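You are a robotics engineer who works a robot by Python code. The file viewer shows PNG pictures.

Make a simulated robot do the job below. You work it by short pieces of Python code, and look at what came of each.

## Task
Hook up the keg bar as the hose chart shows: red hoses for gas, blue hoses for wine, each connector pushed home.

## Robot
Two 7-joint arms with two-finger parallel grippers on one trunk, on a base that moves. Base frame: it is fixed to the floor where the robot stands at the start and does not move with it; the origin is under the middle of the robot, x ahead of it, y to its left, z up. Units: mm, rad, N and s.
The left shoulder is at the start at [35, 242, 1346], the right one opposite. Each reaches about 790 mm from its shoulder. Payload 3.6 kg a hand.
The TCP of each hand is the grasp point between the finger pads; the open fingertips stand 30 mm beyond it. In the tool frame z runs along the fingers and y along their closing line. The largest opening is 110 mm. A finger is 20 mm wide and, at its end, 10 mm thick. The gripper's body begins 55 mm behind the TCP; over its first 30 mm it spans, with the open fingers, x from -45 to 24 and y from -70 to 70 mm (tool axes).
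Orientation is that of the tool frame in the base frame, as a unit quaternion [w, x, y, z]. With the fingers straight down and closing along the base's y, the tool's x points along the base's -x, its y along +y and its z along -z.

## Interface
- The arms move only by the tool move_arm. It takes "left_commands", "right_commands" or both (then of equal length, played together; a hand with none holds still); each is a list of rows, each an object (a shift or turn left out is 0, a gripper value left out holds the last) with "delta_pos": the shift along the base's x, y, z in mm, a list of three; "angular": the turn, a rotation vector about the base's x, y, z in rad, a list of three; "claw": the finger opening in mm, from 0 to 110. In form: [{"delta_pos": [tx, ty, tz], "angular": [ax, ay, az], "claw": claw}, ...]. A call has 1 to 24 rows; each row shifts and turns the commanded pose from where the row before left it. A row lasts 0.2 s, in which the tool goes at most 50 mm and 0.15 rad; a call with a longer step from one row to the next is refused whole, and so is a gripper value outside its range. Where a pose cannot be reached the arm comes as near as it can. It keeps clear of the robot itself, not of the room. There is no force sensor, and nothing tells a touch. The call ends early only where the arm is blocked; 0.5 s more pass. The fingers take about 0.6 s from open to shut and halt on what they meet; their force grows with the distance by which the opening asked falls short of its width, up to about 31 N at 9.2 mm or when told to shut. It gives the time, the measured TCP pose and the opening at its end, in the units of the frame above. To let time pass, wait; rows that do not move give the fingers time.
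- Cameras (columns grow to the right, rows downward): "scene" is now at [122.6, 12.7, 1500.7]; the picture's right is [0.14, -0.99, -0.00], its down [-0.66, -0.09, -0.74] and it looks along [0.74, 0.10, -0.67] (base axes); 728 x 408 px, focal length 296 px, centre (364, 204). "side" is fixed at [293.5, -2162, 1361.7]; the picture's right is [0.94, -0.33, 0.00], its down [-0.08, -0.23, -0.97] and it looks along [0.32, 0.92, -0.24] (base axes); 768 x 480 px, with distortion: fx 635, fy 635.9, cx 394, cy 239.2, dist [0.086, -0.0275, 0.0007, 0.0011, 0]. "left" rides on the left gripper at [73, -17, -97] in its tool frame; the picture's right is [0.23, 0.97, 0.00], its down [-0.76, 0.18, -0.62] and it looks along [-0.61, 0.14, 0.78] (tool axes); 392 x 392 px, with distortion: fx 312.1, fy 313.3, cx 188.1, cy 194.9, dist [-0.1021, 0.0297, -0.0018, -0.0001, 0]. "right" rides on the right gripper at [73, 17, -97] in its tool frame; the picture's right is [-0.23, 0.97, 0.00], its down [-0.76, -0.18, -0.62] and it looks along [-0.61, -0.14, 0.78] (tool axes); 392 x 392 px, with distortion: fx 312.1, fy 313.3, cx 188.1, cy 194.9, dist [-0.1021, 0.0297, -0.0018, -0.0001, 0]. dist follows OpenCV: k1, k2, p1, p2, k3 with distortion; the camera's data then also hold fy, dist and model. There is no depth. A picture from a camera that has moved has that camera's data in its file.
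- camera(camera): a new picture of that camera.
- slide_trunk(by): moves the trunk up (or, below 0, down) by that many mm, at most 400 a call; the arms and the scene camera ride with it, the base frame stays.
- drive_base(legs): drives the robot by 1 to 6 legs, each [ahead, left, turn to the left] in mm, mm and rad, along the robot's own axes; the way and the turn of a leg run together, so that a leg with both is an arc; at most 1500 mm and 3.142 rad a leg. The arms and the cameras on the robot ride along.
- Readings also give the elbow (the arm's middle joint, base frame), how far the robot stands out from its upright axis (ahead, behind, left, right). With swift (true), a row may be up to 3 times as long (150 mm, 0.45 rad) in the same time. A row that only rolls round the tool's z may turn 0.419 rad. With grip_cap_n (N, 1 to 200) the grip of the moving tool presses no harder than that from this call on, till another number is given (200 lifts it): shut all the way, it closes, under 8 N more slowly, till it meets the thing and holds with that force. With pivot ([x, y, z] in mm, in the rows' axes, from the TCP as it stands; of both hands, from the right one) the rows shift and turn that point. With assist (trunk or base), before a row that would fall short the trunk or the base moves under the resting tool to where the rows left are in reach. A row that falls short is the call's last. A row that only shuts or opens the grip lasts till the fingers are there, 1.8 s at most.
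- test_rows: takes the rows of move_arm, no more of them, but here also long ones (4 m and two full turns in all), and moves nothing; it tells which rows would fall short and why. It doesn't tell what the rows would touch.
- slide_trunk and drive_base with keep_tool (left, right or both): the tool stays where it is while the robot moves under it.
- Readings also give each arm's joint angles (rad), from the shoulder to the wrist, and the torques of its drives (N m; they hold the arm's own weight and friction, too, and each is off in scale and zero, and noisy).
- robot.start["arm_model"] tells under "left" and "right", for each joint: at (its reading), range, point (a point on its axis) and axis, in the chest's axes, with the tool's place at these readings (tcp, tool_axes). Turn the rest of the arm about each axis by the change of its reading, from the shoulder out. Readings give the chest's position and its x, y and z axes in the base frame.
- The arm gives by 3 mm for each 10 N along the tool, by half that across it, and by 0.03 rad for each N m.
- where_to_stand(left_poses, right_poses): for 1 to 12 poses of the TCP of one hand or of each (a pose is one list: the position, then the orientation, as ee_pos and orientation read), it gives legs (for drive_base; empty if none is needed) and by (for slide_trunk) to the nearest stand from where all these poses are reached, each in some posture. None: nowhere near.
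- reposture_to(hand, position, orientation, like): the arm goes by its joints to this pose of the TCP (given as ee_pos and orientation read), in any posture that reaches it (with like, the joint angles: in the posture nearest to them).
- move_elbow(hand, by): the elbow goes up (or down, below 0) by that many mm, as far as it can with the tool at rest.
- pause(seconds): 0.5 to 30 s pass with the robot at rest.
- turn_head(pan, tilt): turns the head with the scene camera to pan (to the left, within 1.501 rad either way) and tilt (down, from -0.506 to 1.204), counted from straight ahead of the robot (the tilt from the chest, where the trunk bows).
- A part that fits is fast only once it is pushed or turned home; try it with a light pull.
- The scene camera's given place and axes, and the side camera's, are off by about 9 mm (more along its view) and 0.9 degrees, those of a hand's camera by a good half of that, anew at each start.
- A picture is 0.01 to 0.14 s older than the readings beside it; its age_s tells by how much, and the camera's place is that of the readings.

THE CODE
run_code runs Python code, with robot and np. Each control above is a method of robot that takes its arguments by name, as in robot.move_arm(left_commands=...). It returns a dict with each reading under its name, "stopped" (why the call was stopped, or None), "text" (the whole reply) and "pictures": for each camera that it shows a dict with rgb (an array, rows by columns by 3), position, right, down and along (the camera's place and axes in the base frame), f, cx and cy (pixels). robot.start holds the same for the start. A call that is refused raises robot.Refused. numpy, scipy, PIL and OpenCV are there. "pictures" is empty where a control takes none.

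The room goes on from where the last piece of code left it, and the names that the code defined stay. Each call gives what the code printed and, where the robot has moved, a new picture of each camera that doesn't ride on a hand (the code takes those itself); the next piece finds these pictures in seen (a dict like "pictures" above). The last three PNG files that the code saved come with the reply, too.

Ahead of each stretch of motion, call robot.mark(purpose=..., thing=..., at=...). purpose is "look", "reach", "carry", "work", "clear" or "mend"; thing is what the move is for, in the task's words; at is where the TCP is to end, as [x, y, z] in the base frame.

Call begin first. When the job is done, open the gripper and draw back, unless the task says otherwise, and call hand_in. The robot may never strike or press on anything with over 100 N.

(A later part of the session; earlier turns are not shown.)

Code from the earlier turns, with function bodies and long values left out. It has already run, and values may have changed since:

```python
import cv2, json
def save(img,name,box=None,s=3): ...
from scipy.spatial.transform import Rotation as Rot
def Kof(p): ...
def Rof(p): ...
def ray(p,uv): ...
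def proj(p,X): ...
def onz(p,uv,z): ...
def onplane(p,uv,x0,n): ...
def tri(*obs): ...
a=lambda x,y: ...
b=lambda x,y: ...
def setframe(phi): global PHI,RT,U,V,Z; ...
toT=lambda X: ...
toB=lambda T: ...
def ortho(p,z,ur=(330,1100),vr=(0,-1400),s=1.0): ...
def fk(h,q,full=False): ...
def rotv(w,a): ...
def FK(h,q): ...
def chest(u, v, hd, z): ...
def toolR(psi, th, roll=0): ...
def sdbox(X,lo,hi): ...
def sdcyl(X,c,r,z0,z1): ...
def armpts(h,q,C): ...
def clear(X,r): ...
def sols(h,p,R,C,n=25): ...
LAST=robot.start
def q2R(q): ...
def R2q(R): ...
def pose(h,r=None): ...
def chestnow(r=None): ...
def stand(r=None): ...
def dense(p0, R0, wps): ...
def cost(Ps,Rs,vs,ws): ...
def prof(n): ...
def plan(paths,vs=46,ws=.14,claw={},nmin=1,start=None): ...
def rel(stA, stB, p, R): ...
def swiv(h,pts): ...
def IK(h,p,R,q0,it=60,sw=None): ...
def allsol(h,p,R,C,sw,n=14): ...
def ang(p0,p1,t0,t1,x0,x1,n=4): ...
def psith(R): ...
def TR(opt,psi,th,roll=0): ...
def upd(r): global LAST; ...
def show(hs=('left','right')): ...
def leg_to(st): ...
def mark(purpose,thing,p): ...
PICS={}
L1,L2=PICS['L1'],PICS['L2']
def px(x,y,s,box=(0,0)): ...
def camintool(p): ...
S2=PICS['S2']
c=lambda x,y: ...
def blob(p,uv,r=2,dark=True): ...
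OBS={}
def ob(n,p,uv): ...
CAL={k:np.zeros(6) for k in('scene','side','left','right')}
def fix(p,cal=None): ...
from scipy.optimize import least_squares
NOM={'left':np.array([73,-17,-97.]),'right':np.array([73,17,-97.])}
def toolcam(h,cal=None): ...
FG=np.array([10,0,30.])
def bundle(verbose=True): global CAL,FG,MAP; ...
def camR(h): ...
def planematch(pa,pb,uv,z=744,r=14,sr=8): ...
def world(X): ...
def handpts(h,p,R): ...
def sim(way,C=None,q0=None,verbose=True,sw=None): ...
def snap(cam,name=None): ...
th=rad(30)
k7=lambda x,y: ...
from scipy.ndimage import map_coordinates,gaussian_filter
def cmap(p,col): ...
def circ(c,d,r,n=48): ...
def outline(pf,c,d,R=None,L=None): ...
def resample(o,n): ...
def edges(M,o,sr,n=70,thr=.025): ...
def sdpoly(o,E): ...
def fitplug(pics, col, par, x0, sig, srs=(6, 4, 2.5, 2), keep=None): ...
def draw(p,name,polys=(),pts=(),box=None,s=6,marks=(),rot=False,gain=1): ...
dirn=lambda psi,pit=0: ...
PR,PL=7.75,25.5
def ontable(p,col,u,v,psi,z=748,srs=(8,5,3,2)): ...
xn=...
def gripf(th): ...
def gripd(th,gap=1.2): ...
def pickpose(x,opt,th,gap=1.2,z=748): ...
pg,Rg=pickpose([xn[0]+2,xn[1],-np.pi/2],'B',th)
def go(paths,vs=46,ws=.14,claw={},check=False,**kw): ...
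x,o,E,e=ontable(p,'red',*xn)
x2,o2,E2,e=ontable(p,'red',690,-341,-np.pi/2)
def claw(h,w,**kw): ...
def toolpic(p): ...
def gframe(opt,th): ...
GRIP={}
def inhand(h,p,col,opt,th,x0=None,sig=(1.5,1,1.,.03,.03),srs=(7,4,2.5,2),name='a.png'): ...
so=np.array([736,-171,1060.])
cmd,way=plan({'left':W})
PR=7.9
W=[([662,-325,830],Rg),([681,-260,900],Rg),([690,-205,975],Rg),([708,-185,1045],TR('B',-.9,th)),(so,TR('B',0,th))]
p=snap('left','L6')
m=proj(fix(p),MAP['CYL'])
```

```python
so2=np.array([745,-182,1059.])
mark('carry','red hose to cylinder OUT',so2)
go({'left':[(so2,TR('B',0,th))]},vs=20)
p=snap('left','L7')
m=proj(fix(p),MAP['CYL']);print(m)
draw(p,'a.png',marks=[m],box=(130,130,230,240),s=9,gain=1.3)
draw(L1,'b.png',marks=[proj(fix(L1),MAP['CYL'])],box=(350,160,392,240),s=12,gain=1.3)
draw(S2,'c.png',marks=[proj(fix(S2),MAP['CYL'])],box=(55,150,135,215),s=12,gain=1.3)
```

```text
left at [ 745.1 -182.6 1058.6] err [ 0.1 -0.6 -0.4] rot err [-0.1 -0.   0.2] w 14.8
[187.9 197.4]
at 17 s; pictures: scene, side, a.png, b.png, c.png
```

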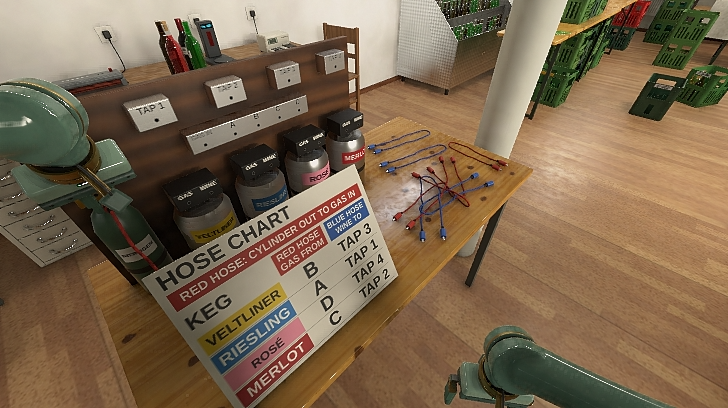

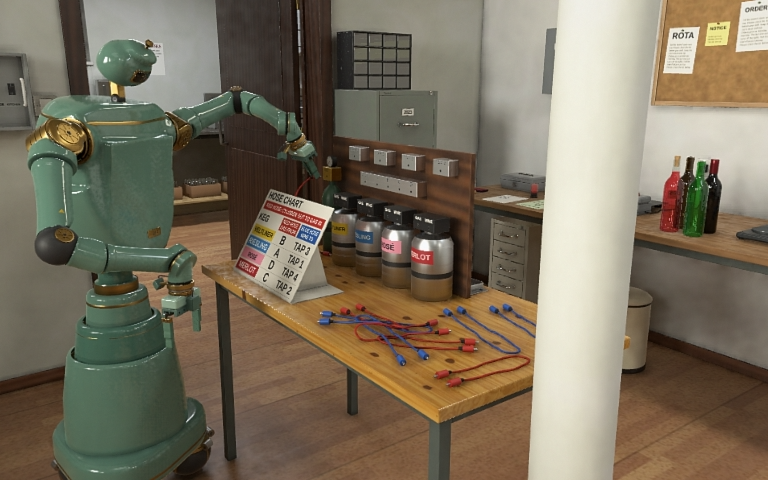

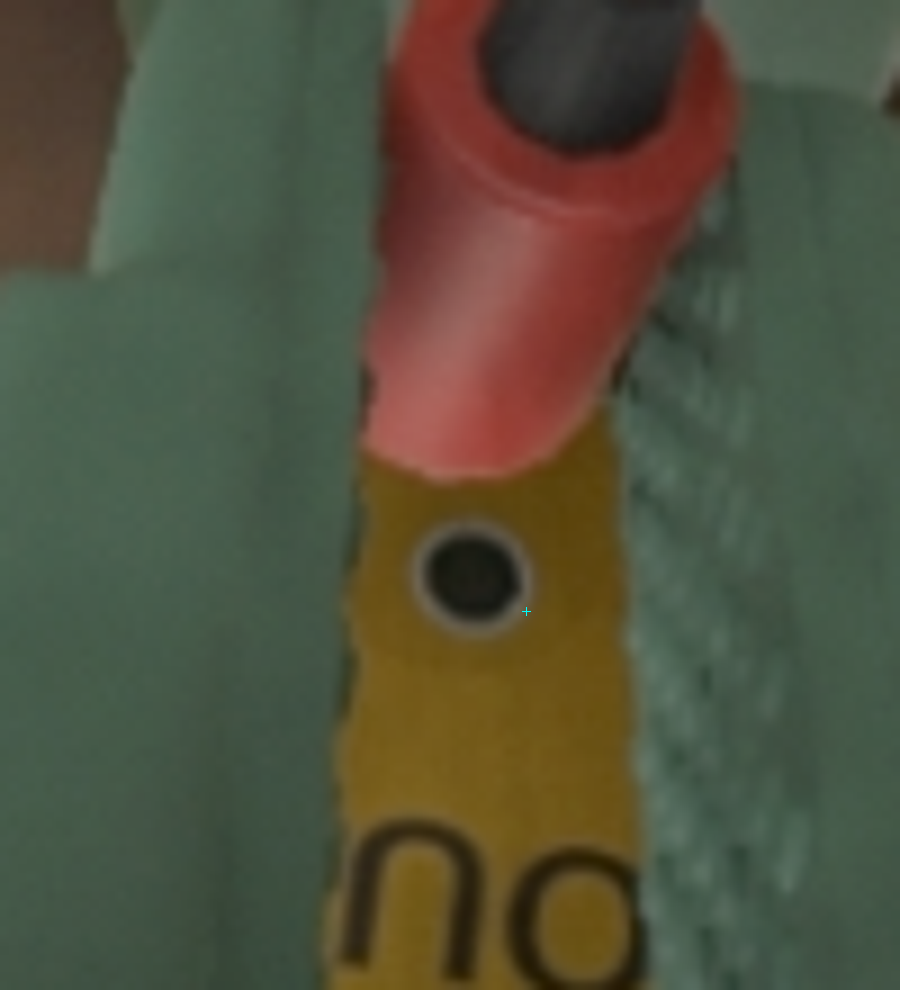

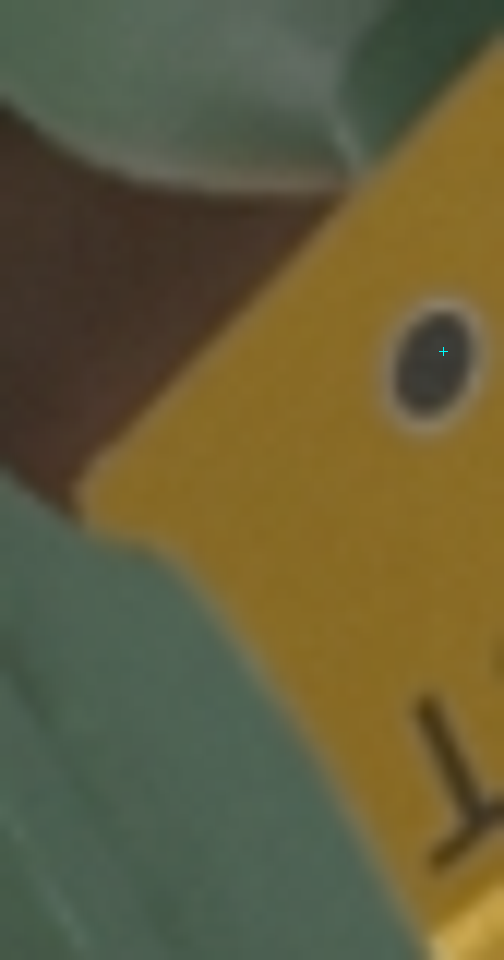

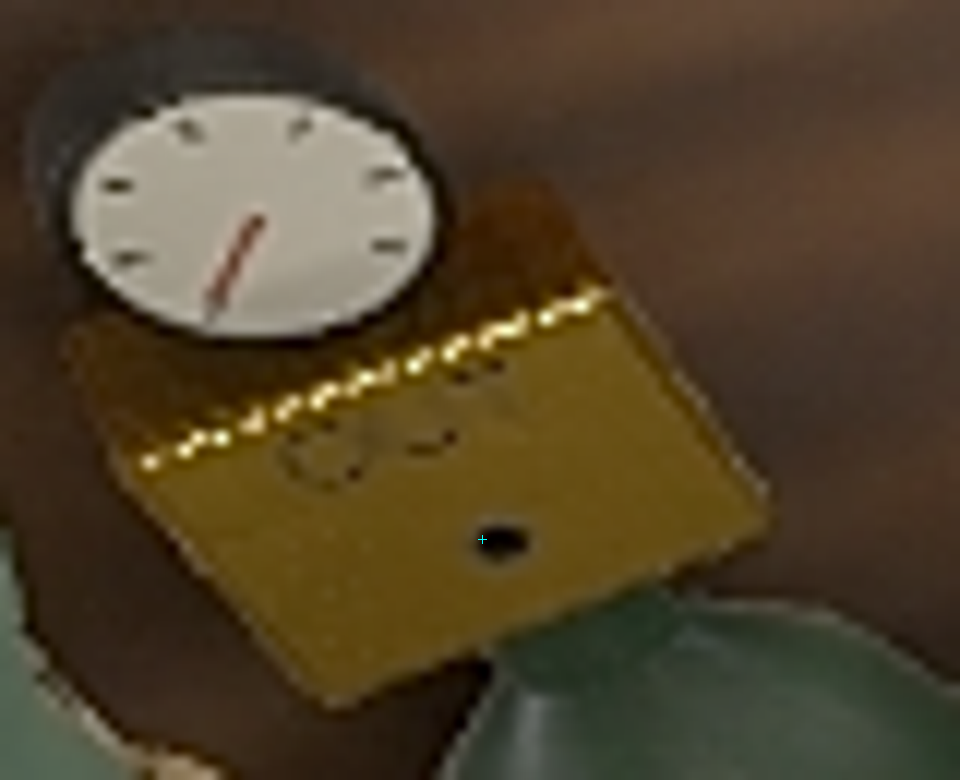

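```python
L7=PICS['L7']
OBS['CYL']=[OBS['CYL'][0],(L1,np.array(px(433,366,12,(350,160)))),(S2,np.array(px(501,541,12,(55,150)))),(L7,np.array(px(473,578,9,(130,130))))]
bundle(False);print(FG,CAL['left'][:3],np.degrees(CAL['left'][3:]),CAL['scene'][:3])
for n in ('knot','knot2','knot3','CYL','IN','T1','G1','W1'): print(n,toT(MAP[n]),[round(float(np.linalg.norm(proj(fix(p),MAP[n])-uv)),1) for p,uv in OBS[n]])
print(toT(tri((fix(L1),OBS['CYL'][1][1]),(fix(L7),OBS['CYL'][3][1]))[0]),tri((fix(L1),OBS['CYL'][1][1]),(fix(L7),OBS['CYL'][3][1]))[1])
for n in('L3','L4'): print(ontable(PICS[n],'red',*xn)[0])
def inhand(h,p,col,opt,th,x0=None,sig=(.8,.8,.6,.006,.015,.4,.7),srs=(7,4,2.5,2),name='a.png'):
    G=gframe(opt,th);x0=np.r_[[gripf(th),0,-gripd(th)] if x0 is None else x0,0,0,PR,PL]
    par=lambda x:(G@x[:3],G@dirn(x[3],x[4]),x[5],x[6])
    q=toolpic(p);x,E,e=fitplug([q],col,par,x0,np.array(sig),srs)
    c,d=par(x)[:2];GRIP[h]=dict(c=c,d=d,opt=opt,th=th,x=x,col=col,x0=x0[:3])
    print(h,'in hand f,l,up',x[:3],'prior',x0[:3],'yaw,pitch',np.degrees(x[3:5]),'R,L',x[5:],'res %.2f'%e,len(E[0]))
    m=proj(fix(q),c)
    if name: draw(q,name,[outline(fix(q),*par(x))],E,(m[0]-60,m[1]-60,m[0]+60,m[1]+60),7,gain=1.3)
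for n in('L5','L6','L7'): inhand('left',PICS[n],'red','B',th,[14.3,0,-24.6])
for n in ('L3','L4','L5','L6','L7'): print(camintool(PICS[n])[0],np.degrees(Rot.from_matrix(camR('left').T@camintool(PICS[n])[1]).as_rotvec()).round(2).tolist())
```

```text
[ 9.7  0.8 30. ] [-0.7 -1.   9. ] [ 0.5  0.7 -0.2] [  6.1   0.4 -19.1]
knot [ 708.2 -316.4  740.9] [1.1, 0.7, 1.4]
knot2 [ 690.9 -432.7  740. ] [0.7, 0.6, 0.1, 0.8]
knot3 [ 670.6 -506.8  740. ] [0.6, 0.5, 0.2, 0.6]
CYL [ 807.5 -173.4 1033. ] [0.3, 1.2, 0.3, 0.4]
IN [ 835.4 -383.5 1035.4] [0.1, 0.1, 0.2]
T1 [ 835.4 -318.3 1115.4] [0.1, 0.1, 0.1]
G1 [ 773.4 -294.3  959.1] [0.0, 0.9]
W1 [ 773.1 -342.2  959.4] [0.3, 0.9]
[ 806.7 -173.8 1033.3] [0.1 0.1]
[ 646.5 -341.    -1.5]
[ 646.5 -342.1   -1.5]
left in hand f,l,up [ 14.   -0.4 -24.9] prior [ 14.3   0.  -24.6] yaw,pitch [-1.7 -0.3] R,L [ 7.8 25.9] res 0.25 36
left in hand f,l,up [ 14.8   0.4 -23.9] prior [ 14.3   0.  -24.6] yaw,pitch [  5.7 -16.2] R,L [ 6.7 55.2] res 0.27 54
left in hand f,l,up [ 13.8   0.8 -24.9] prior [ 14.3   0.  -24.6] yaw,pitch [ 5.1 -0.6] R,L [ 7.3 28. ] res 0.58 52
[ 72.7 -16.3 -96.6] [0.02, 0.07, -0.13]
[ 72.1 -17.1 -95.8] [0.04, -0.08, -0.16]
[ 71.4 -16.9 -96.5] [-0.16, -0.18, -0.02]
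[ 71.9 -18.1 -98.5] [-0.01, 0.14, -0.03]
[ 72.6 -15.7 -97.3] [-0.1, 0.03, -0.05]
at 17 s; pictures: a.png
```

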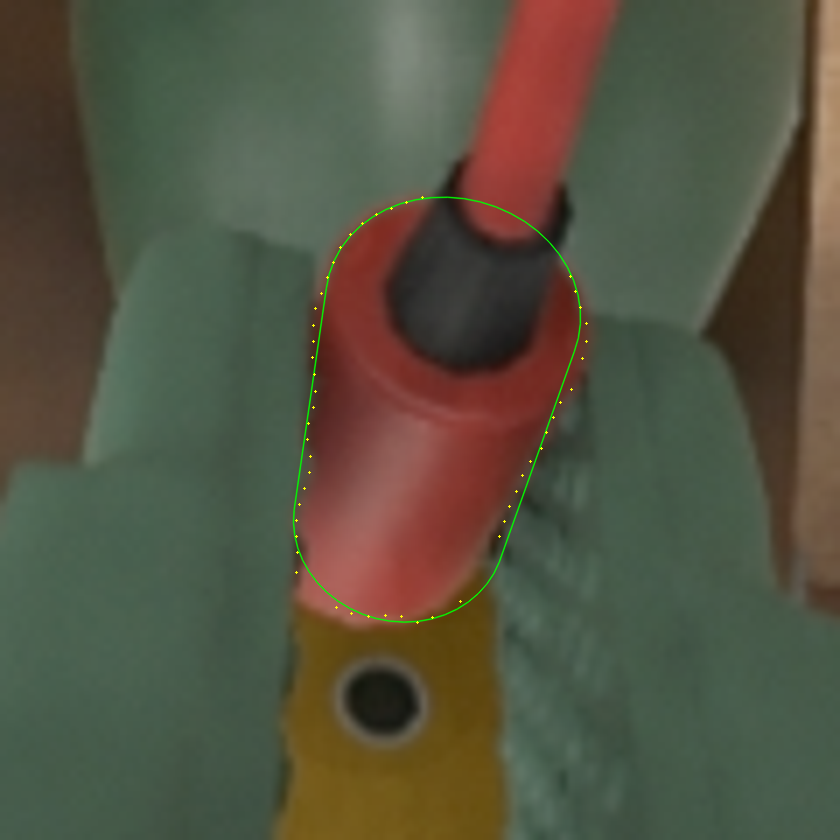

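```python
NOM={'left':np.array([72.55,-16.9,-97.1]),'right':np.array([72.55,16.9,-97.1])}
def fitplug(pics,col,par,x0,sig,srs=(6,4,2.5,2),keep=None,xs=None):
    x0=np.array(x0,float);x=x0.copy() if xs is None else np.array(xs,float);pf=[fix(p) for p in pics];M=[cmap(p,col) for p in pics]
    for sr in srs:
        E=[edges(m,outline(q,*par(x)),sr) for m,q in zip(M,pf)]
        if keep: E=[e[keep(e)] for e in E]
        res=lambda y:np.concatenate([sdpoly(outline(q,*par(y)),e) for q,e in zip(pf,E)])
        w=1
        for it in range(3):
            x=least_squares(lambda y:np.r_[w*res(y)/1.0,(y-x0)/sig],x,x_scale=sig,max_nfev=15).x
            w=1/np.sqrt(1+(res(x)/.6)**2)
    return x,E,np.median(np.abs(res(x)))
def fingerpoly(h,w,near=True):
    s=np.sign(NOM[h][1])*(1 if near else -1);X=[(x,s*(w/2+y),z) for x in(-FG[0],FG[0]) for y in(FG[1]-.6,10) for z in(30,-30)]
    uv=proj(toolcam(h),X);return uv[cv2.convexHull(uv.astype(np.float32),returnPoints=False)[:,0]]
def inhand(h,p,col,opt,th,x0=None,sig=(.9,.8,.7,.008,.015,.25,.5),srs=(5,3,2),name='a.png'):
    G=gframe(opt,th);x0=np.r_[[gripf(th),0,-gripd(th)] if x0 is None else x0,0,0,PR,PL]
    par=lambda x:(G@x[:3],G@dirn(x[3],x[4]),x[5],x[6]);fp=fingerpoly(h,p['w'])
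    q=toolpic(p);x,E,e=fitplug([q],col,par,x0,np.array(sig),srs,keep=lambda E:sdpoly(fp,E)>3)
    c,d=par(x)[:2];GRIP[h]=dict(c=c,d=d,opt=opt,th=th,x=x,col=col,x0=x0[:3])
    print(h,'in hand f,l,up',x[:3],'prior',x0[:3],'yaw,pitch',np.degrees(x[3:5]),'R,L',x[5:],'res %.2f'%e,len(E[0]))
    m=proj(fix(q),c);rc=proj(fix(q),circ(c-d*x[6]/2,d,x[5]));rc2=proj(fix(q),circ(c-d*x[6]/2,d,4.3))
    if name: draw(q,name,[outline(fix(q),*par(x)),fp,rc,rc2],E,(m[0]-60,m[1]-60,m[0]+60,m[1]+60),7,gain=1.3)
bundle(False)
for n,f in(('L5','a.png'),('L6',None),('L7','b.png')): inhand('left',PICS[n],'red','B',th,[14.3,0,-24.6],name=f)
def campose(p):
    # tool pose (table frame) from the mean of the TCP reading and the camera's place
    h=p['cam'];t1,R1=p['tool'];R2=RT.T@Rof(p)@camR(h).T;R=Rot.from_matrix([R1,R2]).mean().as_matrix();t2=toT(p['position'])-R@NOM[h]
    return (t1+t2)/2,R
def tcam(p):
    # calibrated camera in the table frame, placed by that mean pose
    t,R=campose(p);q=toolcam(p['cam']);Rc=R@Rof(q);q['position']=t+R@q['position'];q['right'],q['down'],q['along']=Rc.T;q['rgb']=p['rgb'];return q
def plugat(h,t,R): g=GRIP[h];d=R@g['d'];return t+R@g['c']+d*PL/2,d
hole=onplane(tcam(L7),OBS['CYL'][3][1],[807,0,0],np.array([1.,0,0]));f,d=plugat('left',*campose(L7));print('hole',hole,'plug face',f,d.round(3).tolist(),'delta',hole-f)
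```

```text
left in hand f,l,up [ 14.   -0.1 -25.1] prior [ 14.3   0.  -24.6] yaw,pitch [-0.3 -0.3] R,L [ 7.8 25.5] res 0.32 29
left in hand f,l,up [ 14.   -0.2 -25.1] prior [ 14.3   0.  -24.6] yaw,pitch [-0.  -0.2] R,L [ 7.8 25.5] res 0.23 33
left in hand f,l,up [ 14.   -0.1 -25. ] prior [ 14.3   0.  -24.6] yaw,pitch [-0.  -0.1] R,L [ 7.8 25.4] res 0.21 33
hole [ 807.  -174.5 1032.4] plug face [ 771.9 -182.1 1033.7] [1.0, 0.003, -0.001] delta [35.1  7.6 -1.3]
at 17 s; pictures: a.png, b.png
```

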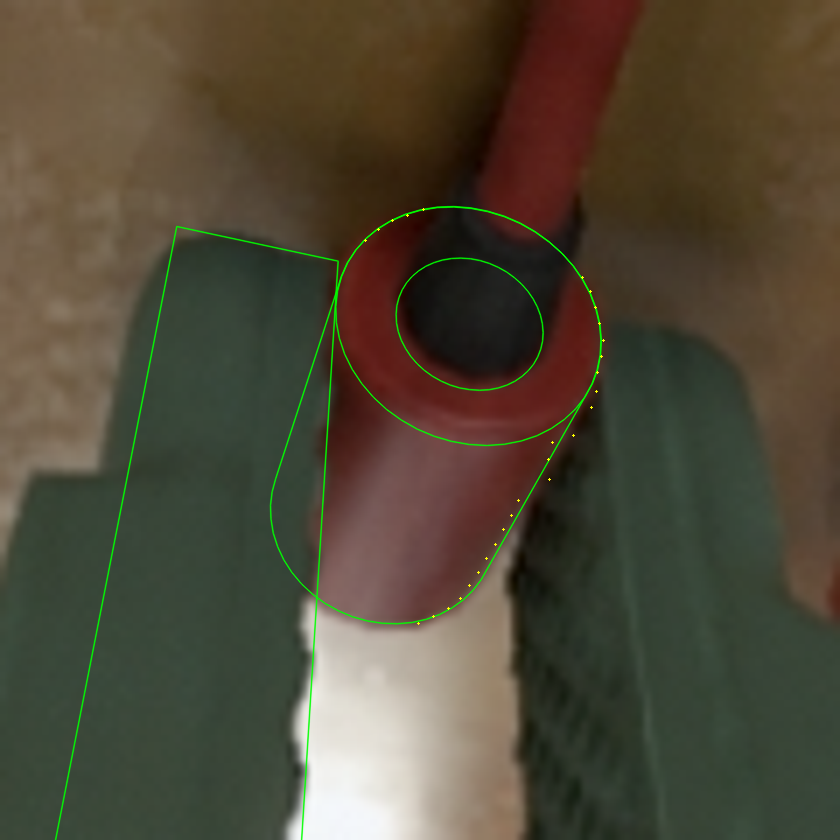

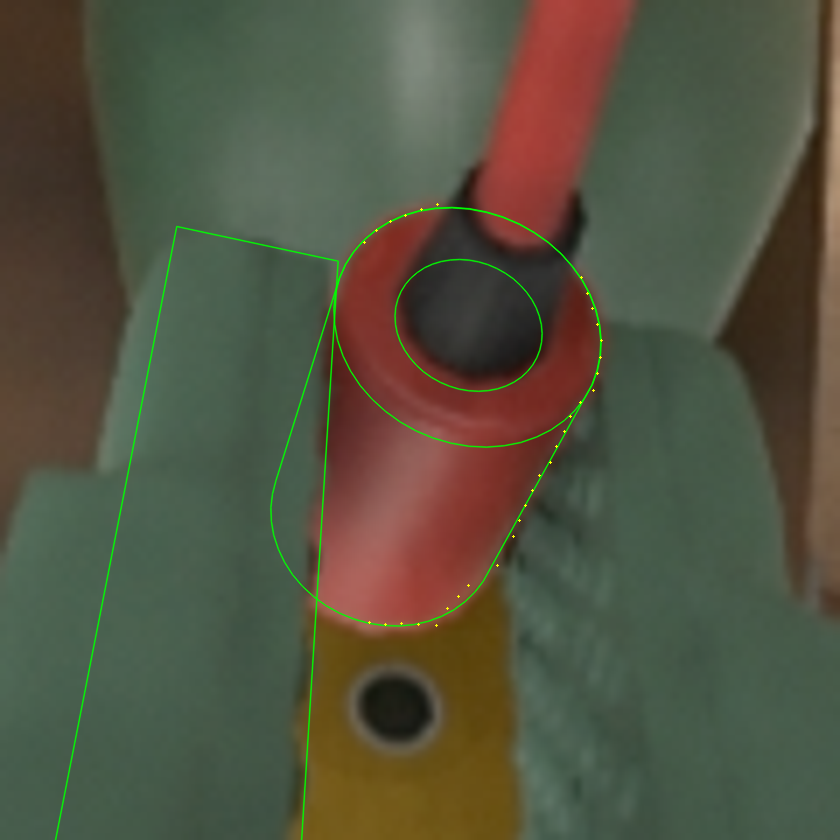

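```python
def shift(h,d,n=None,rv=None,vs=15,**kw):
    d=np.array(d,float);n=n or max(1,int(np.ceil(np.linalg.norm(d)/vs)))
    rows=[{'delta_pos':toB(d/n).round(3).tolist(),**({'angular':toB(np.array(rv)/n).round(5).tolist()} if rv is not None else {})} for _ in range(n)]
    p0=pose(h)[0];r=upd(robot.move_arm(**{h+'_commands':rows},**kw));print(h,'asked',d,'moved',pose(h)[0]-p0,'at',pose(h)[0],'w',r[h+'_gripper_width']);return r
def selfmask(p):
    h=p['cam'];m=np.ones((392,392),np.uint8);tc=toolcam(h);w=p['w']
    for s in(1,-1):
        for ys,zs in(((0,11),(31,-45)),((0,18),(11,-45)),((0,22),(-25,-45))):
            uv=proj(tc,[(x,s*(w/2+y),z) for x in(-11,11) for y in ys for z in zs]);cv2.fillConvexPoly(m,cv2.convexHull(uv.round().astype(np.int32)),0)
    y0,y1=(248,302) if h=='left' else (288,228)
    cv2.fillConvexPoly(m,np.array([[0,y0],[391,y1],[391,391],[0,391]],np.int32),0)
    if h in GRIP and 10<w<18:
        g=GRIP[h];cv2.fillConvexPoly(m,outline(tc,g['c']-g['d']*4,g['d'],9,50).round().astype(np.int32),0)
    return cv2.erode(m,np.ones((3,3),np.uint8))
def facewarp(p,H,s=4,rv=(32,-32),rz=(38,-20)):
    vs=H[1]+np.arange(rv[0],rv[1],-1/s);zs=H[2]+np.arange(rz[0],rz[1],-1/s);VV,ZZ=np.meshgrid(vs,zs)
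    m=proj(tcam(p),np.stack([np.full_like(VV,H[0]),VV,ZZ],-1).reshape(-1,3)).reshape(*VV.shape,2).astype(np.float32)
    return cv2.remap(np.ascontiguousarray(p['rgb']),m[...,0],m[...,1],cv2.INTER_CUBIC),cv2.remap(selfmask(p),m[...,0],m[...,1],cv2.INTER_NEAREST)
def facematch(pa,pb,H,name='b.png',s=4,sr=4,**kw):
    (A,ma),(B,mb)=facewarp(pa,H,s,**kw),facewarp(pb,H,s,**kw)
    def hp(I,m):
        g=np.log(I.astype(float).mean(2)+10);m=m.astype(float);f=lambda sg:gaussian_filter(g*m,sg)/(gaussian_filter(m,sg)+1e-6);return (f(1.2)-f(8))*m
    a_,b_=hp(A,ma),hp(B,mb);k=sr*s;Cc=np.zeros((2*k+1,2*k+1))
    for i in range(-k,k+1):
        for j in range(-k,k+1):
            bb=np.roll(b_,(-i,-j),(0,1));m=(ma*np.roll(mb,(-i,-j),(0,1)))>0
            Cc[i+k,j+k]=(a_[m]@bb[m])/np.sqrt((a_[m]@a_[m])*(bb[m]@bb[m])+1e-9)
    i,j=np.unravel_index(Cc[1:-1,1:-1].argmax(),(2*k-1,2*k-1));i+=1;j+=1;pk=lambda l,m,r_:.5*(l-r_)/(l-2*m+r_)
    dz=-(i+pk(*Cc[i-1:i+2,j])-k)/s;dv=-(j+pk(*Cc[i,j-1:j+2])-k)/s
    if name:
        im=np.hstack([A*(.4+.6*ma[...,None]),B*(.4+.6*mb[...,None])]);save((im/255)**.7*255,name,None,2)
    return np.array([0,dv,dz]),Cc[i,j]
mark('work','red hose into cylinder OUT',pose('left')[0]+(hole-f))
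shift('left',(hole-f)-[17,0,0],vs=12)
p=snap('left','L8');f8,d=plugat('left',*campose(p));dd,sc=facematch(L7,p,hole);print('face',f8,'by reading',hole-f8,'match',dd,sc,'by sight',hole+dd-f8)
draw(p,'a.png',box=(110,100,250,280),s=6,gain=1.3,rot=True)
```

```text
left asked [18.1  7.6 -1.3] moved [18.7  8.5 -1.5] at [ 763.8 -174.1 1057.1] w 14.8
face [ 790.4 -174.3 1032.3] by reading [16.6 -0.1  0.1] match [ 0.   0.3 -0.4] 0.9584799836758345 by sight [16.6  0.2 -0.3]
at 18 s; pictures: scene, side, b.png, a.png
```

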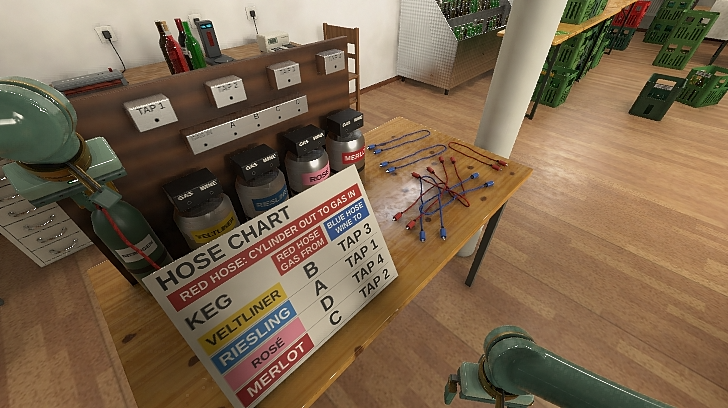

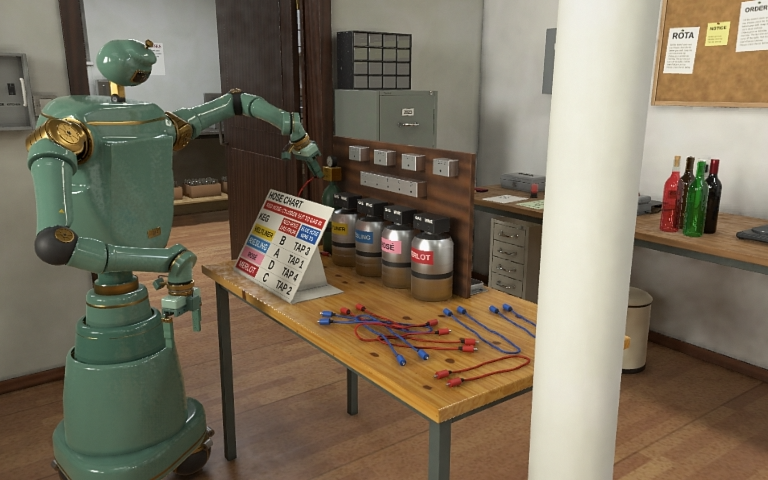

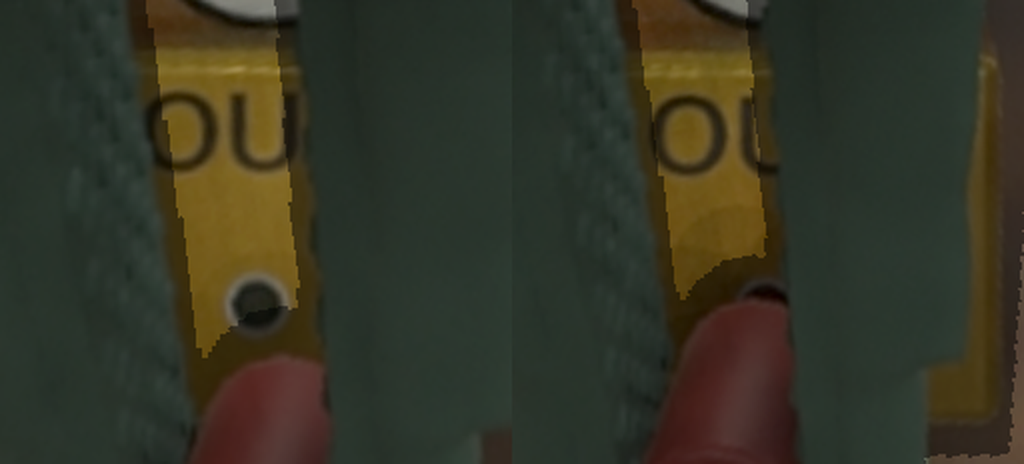

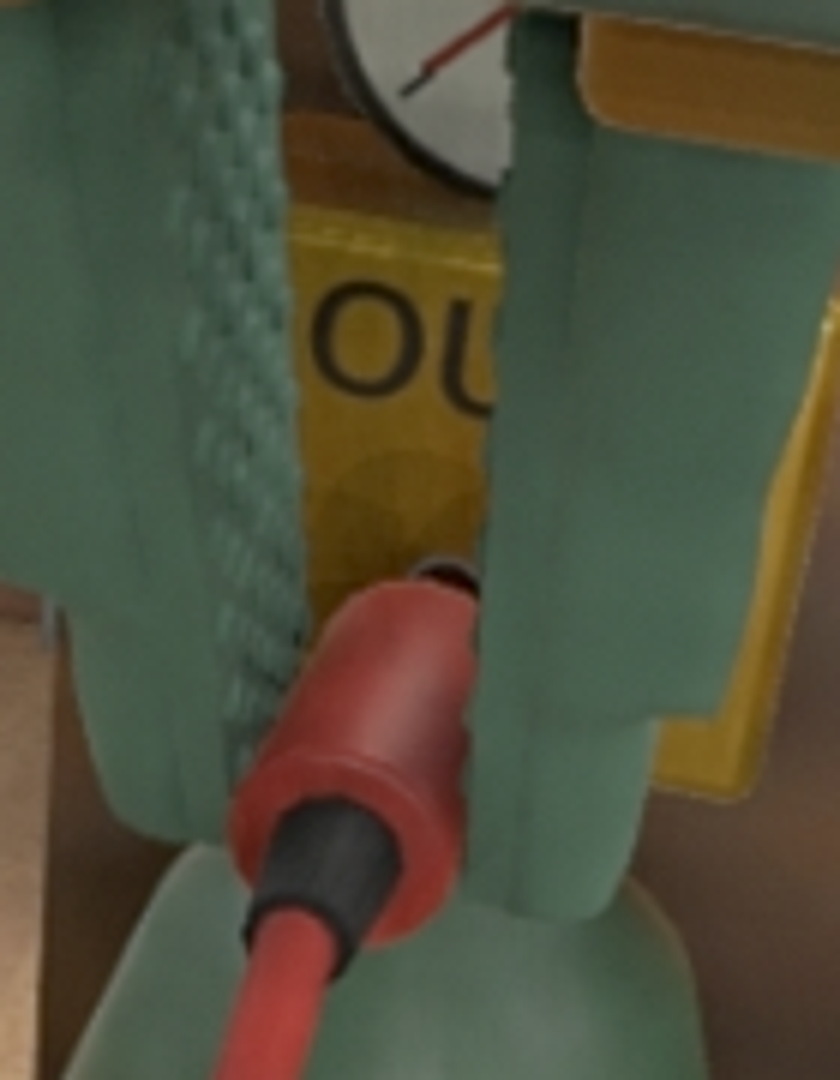

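```python
tq0=np.array(LAST['left_joint torques'])
def wrench(h,tq0,tq1=None):
    q=np.array(LAST[h+'_joint angles']);p,R,pts,ax=FK(h,q);c,Rc=chestnow();g=GRIP.get(h);pt=p+(R@g['c'] if g else 0)
    J=(np.cross(ax,pt-pts)@Rc.T)/1000;d=np.array(LAST[h+'_joint torques'] if tq1 is None else tq1)-tq0
    W=1/np.array([1,1,1,.7,.2,.2,.2]);return np.linalg.lstsq(J*W[:,None],d*W,rcond=None)[0],d
shift('left',[18,0.1,-.2],n=5)
print('force',*wrench('left',tq0))
p=snap('left','L9');inhand('left',p,'red','B',th,[14,0,-25],name=None)
f9,d=plugat('left',*campose(p));dd,sc=facematch(L7,p,hole);print('face',f9,'by reading',hole-f9,'match',dd,sc)
draw(p,'a.png',box=(110,100,250,280),s=6,gain=1.3,rot=True)
```

```text
left asked [18.   0.1 -0.2] moved [14.9  1.   0.8] at [ 778.7 -173.  1057.9] w 14.7
force [ 6.8 -0.4  4.2] [ 2.8  1.   1.5 -2.5 -1.7 -0.5 -0. ]
left in hand f,l,up [ 14.   -0.1 -25.3] prior [ 14.   0. -25.] yaw,pitch [-0.1 -0.5] R,L [ 7.8 25.3] res 0.20 31
face [ 804.3 -173.7 1031.6] by reading [ 2.7 -0.8  0.8] match [0.  0.4 0.9] 0.8881849245124108
at 20 s; pictures: scene, side, b.png, a.png
```

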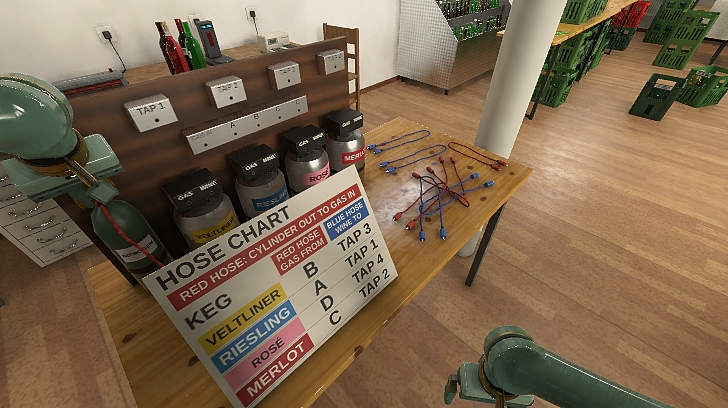

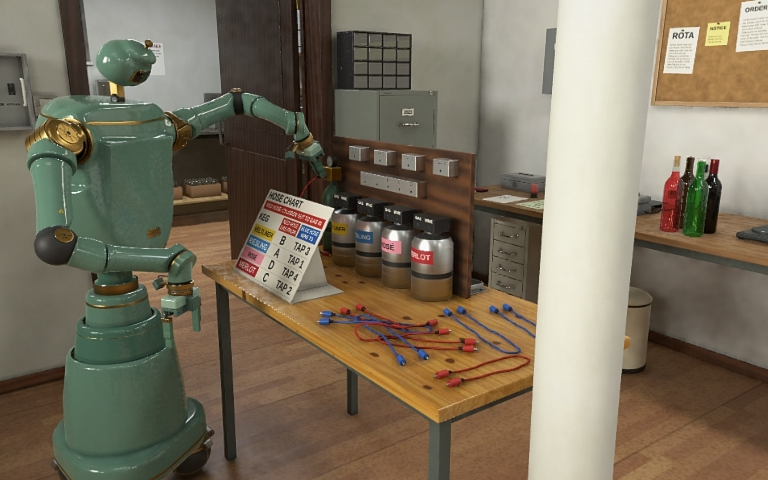

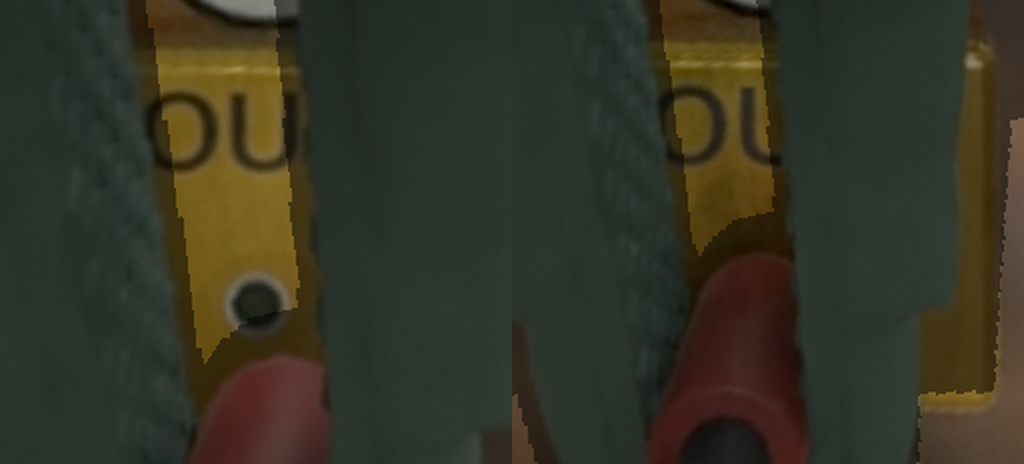

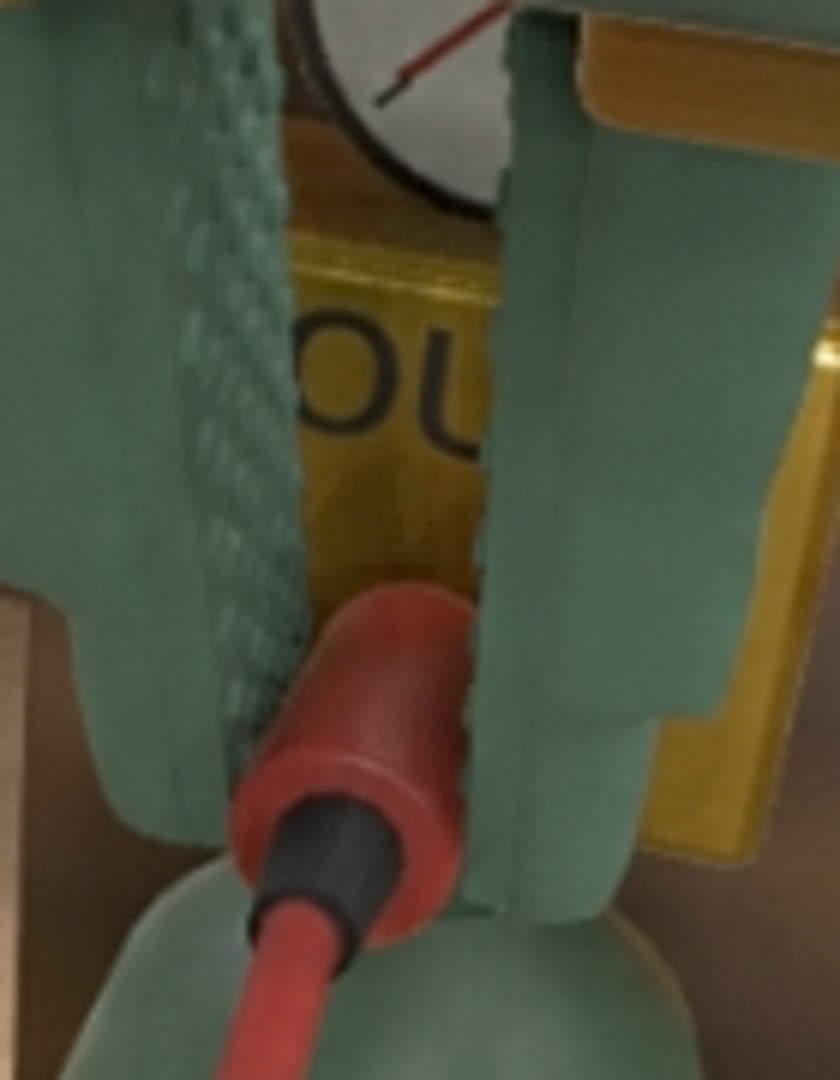

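```python
shift('left',[3,0,0],n=2)
print('force',*wrench('left',tq0))
p=snap('left','L10');inhand('left',p,'red','B',th,[14,0,-25],name=None)
f9,d=plugat('left',*campose(p));dd,sc=facematch(L7,p,hole);print('face',f9,'by reading',hole-f9,'match',dd,sc, 'dir',d.round(3).tolist())
draw(p,'a.png',box=(110,100,250,280),s=6,gain=1.3,rot=True)
```

```text
left asked [3. 0. 0.] moved [ 3.3  0.7 -1.3] at [ 782.  -172.3 1056.6] w 14.7
force [ 8.5 -1.7  3.4] [ 2.3  1.8  1.7 -2.9 -1.9 -0.3 -0. ]
left in hand f,l,up [ 14.   -0.2 -25.2] prior [ 14.   0. -25.] yaw,pitch [-0.1 -0.3] R,L [ 7.8 25.4] res 0.24 30
face [ 807.7 -173.5 1030.6] by reading [-0.7 -1.   1.8] match [0.  0.6 0. ] 0.9088850798007138 dir [1.0, 0.002, -0.021]
at 21 s; pictures: scene, side, b.png, a.png
```

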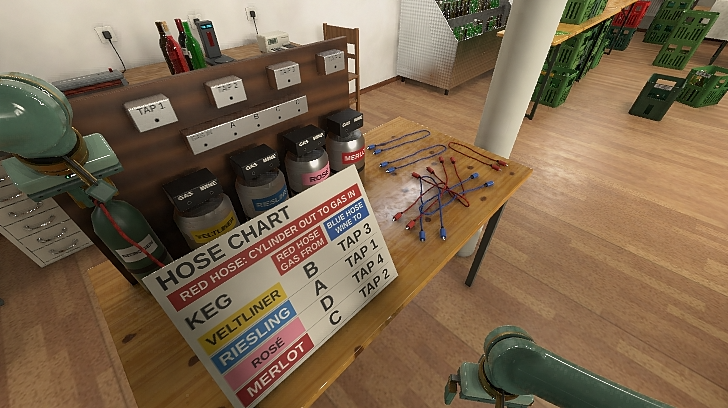

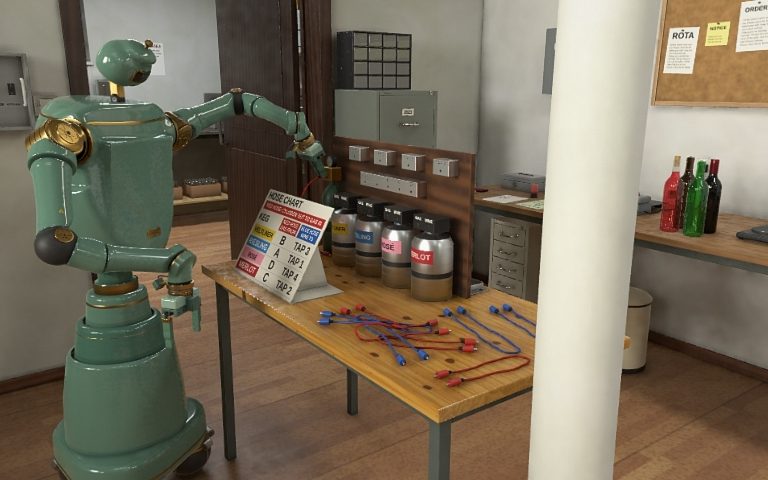

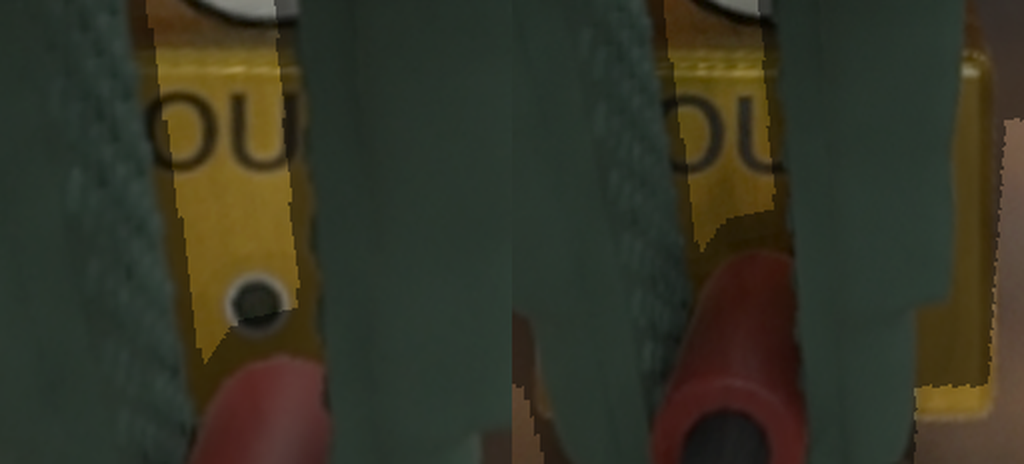

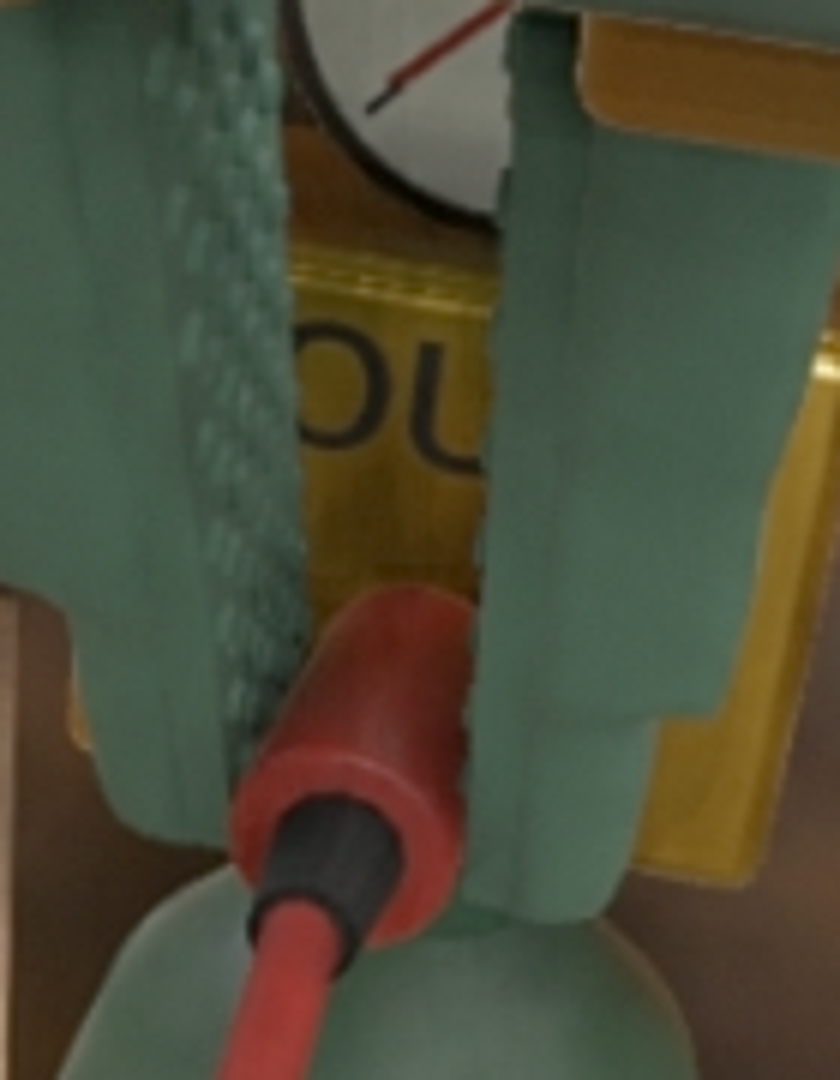

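```python
shift('left',[4,0,0],n=2)
print('force',*wrench('left',tq0))
p=snap('left','L11');inhand('left',p,'red','B',th,[14,0,-25],name=None)
f9,d=plugat('left',*campose(p));dd,sc=facematch(L7,p,hole);print('face',f9,'by reading',hole-f9,'match',dd,sc, 'dir',d.round(3).tolist())
draw(p,'a.png',box=(110,100,250,280),s=6,gain=1.3,rot=True)
```

```text
left asked [4. 0. 0.] moved [ 1.  -2.4  0.8] at [ 783.  -174.7 1057.4] w 14.7
force [11.1 -0.7  4.1] [ 2.5  2.4  1.8 -4.2 -2.4 -0.7 -0.1]
left in hand f,l,up [ 14.   -0.2 -25.2] prior [ 14.   0. -25.] yaw,pitch [-0.1 -0.3] R,L [ 7.8 25.4] res 0.22 32
face [ 809.5 -174.5 1031. ] by reading [-2.5  0.   1.4] match [ 0.  -0.4  0.3] 0.866682848820148 dir [1.0, 0.001, -0.023]
at 22 s; pictures: scene, side, b.png, a.png
```

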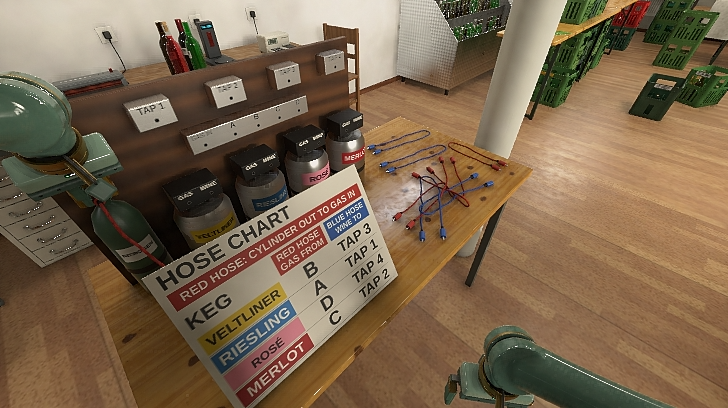

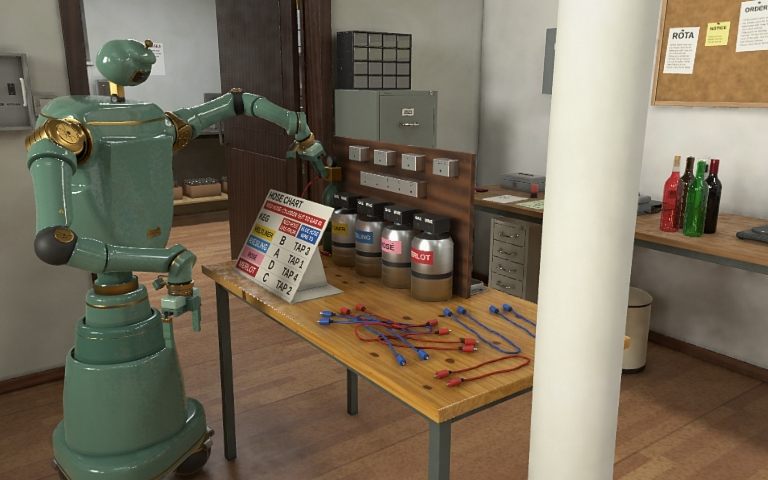

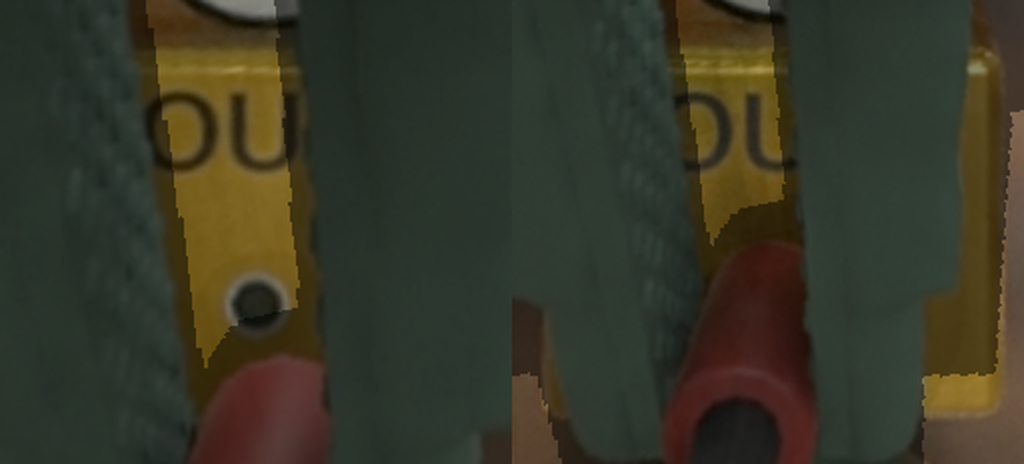

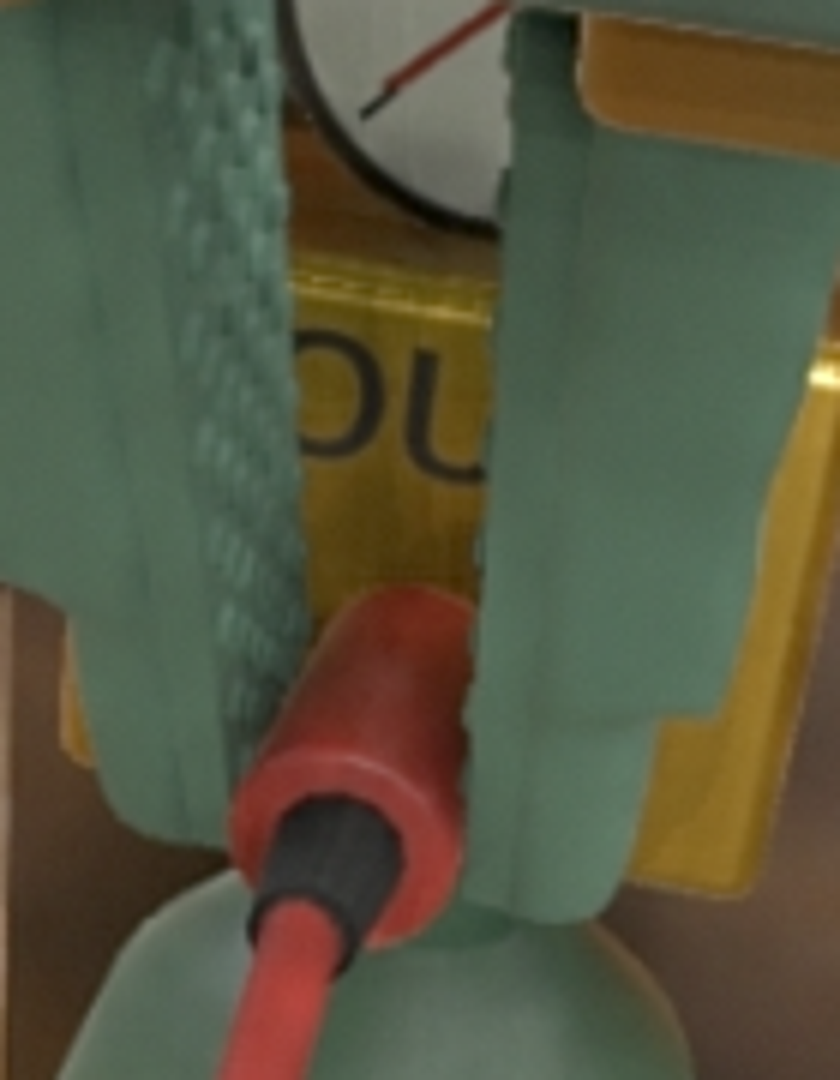

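```python
def imshift(pa,pb,box):
    A=np.log(np.asarray(pa['rgb'],np.float32).mean(2)+10);B=np.log(np.asarray(pb['rgb'],np.float32).mean(2)+10)
    T=A[box[1]:box[3],box[0]:box[2]];k=6;M=cv2.matchTemplate(B[box[1]-k:box[3]+k,box[0]-k:box[2]+k],T,cv2.TM_CCOEFF_NORMED)
    i,j=np.unravel_index(M[1:-1,1:-1].argmax(),(2*k-1,2*k-1));i+=1;j+=1;pk=lambda l,m,r_:.5*(l-r_)/(l-2*m+r_)
    return np.round([j+pk(*M[i,j-1:j+2])-k,i+pk(*M[i-1:i+2,j])-k,M[i,j]],2).tolist()
bx=(173,196,195,232)
shift('left',[3,0,0],n=2)
print('force',*wrench('left',tq0))
p=snap('left','L12')
for a_,b_ in(('L9','L10'),('L10','L11'),('L11','L12')): print(imshift(PICS[a_],PICS[b_],bx))
f9,d=plugat('left',*campose(p));print(f9,d.round(3).tolist())
```

```text
left asked [3. 0. 0.] moved [ 0.2 -0.1  0.2] at [ 783.2 -174.8 1057.6] w 14.7
force [17.3 -0.8  4.9] [ 3.3  2.9  2.3 -6.2 -3.6 -1.  -0.1]
[1.42, -2.23, 0.94]
[0.86, -1.28, 0.94]
[0.26, -0.22, 0.97]
[ 809.7 -174.4 1031.6] [1.0, 0.004, -0.027]
at 22 s; pictures: scene, side
```

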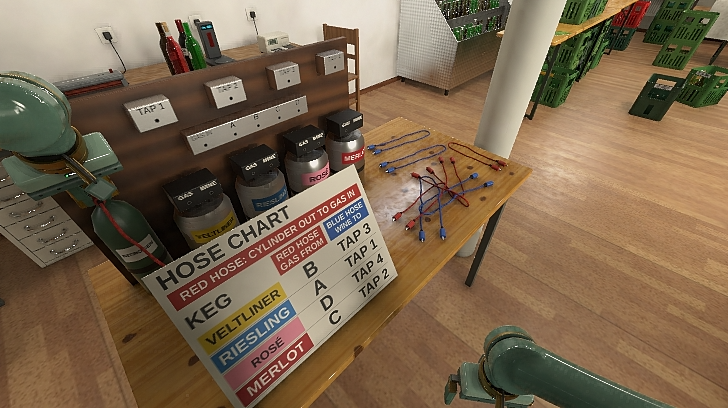

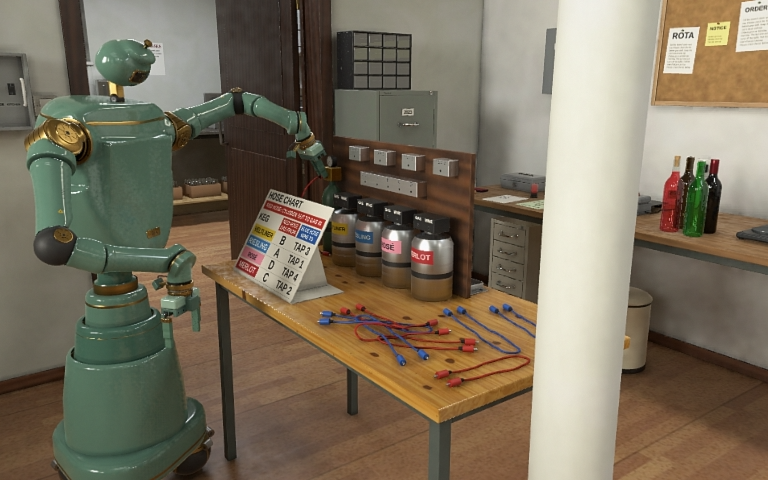

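```python
shift('left',[-13.5,0,0],n=3)
print('force',*wrench('left',tq0))
p=snap('left','L13');print(imshift(PICS['L12'],p,bx))
f9,d=plugat('left',*campose(p));print(f9,d.round(3).tolist());inhand('left',p,'red','B',th,[14,0,-25],name=None)
```

```text
left asked [-13.5   0.    0. ] moved [ 0.2  1.3 -1. ] at [ 783.4 -173.5 1056.6] w 14.7
force [-6.1 -3.3  1.4] [ 0.7  0.8  0.9  2.1  1.   0.9 -0. ]
[-0.35, 0.91, 0.94]
[ 809.7 -174.3 1031.6] [1.0, 0.003, 0.002]
left in hand f,l,up [ 14.   -0.3 -25.2] prior [ 14.   0. -25.] yaw,pitch [-0.1 -0.3] R,L [ 7.9 25.4] res 0.21 31
at 23 s; pictures: scene, side
```

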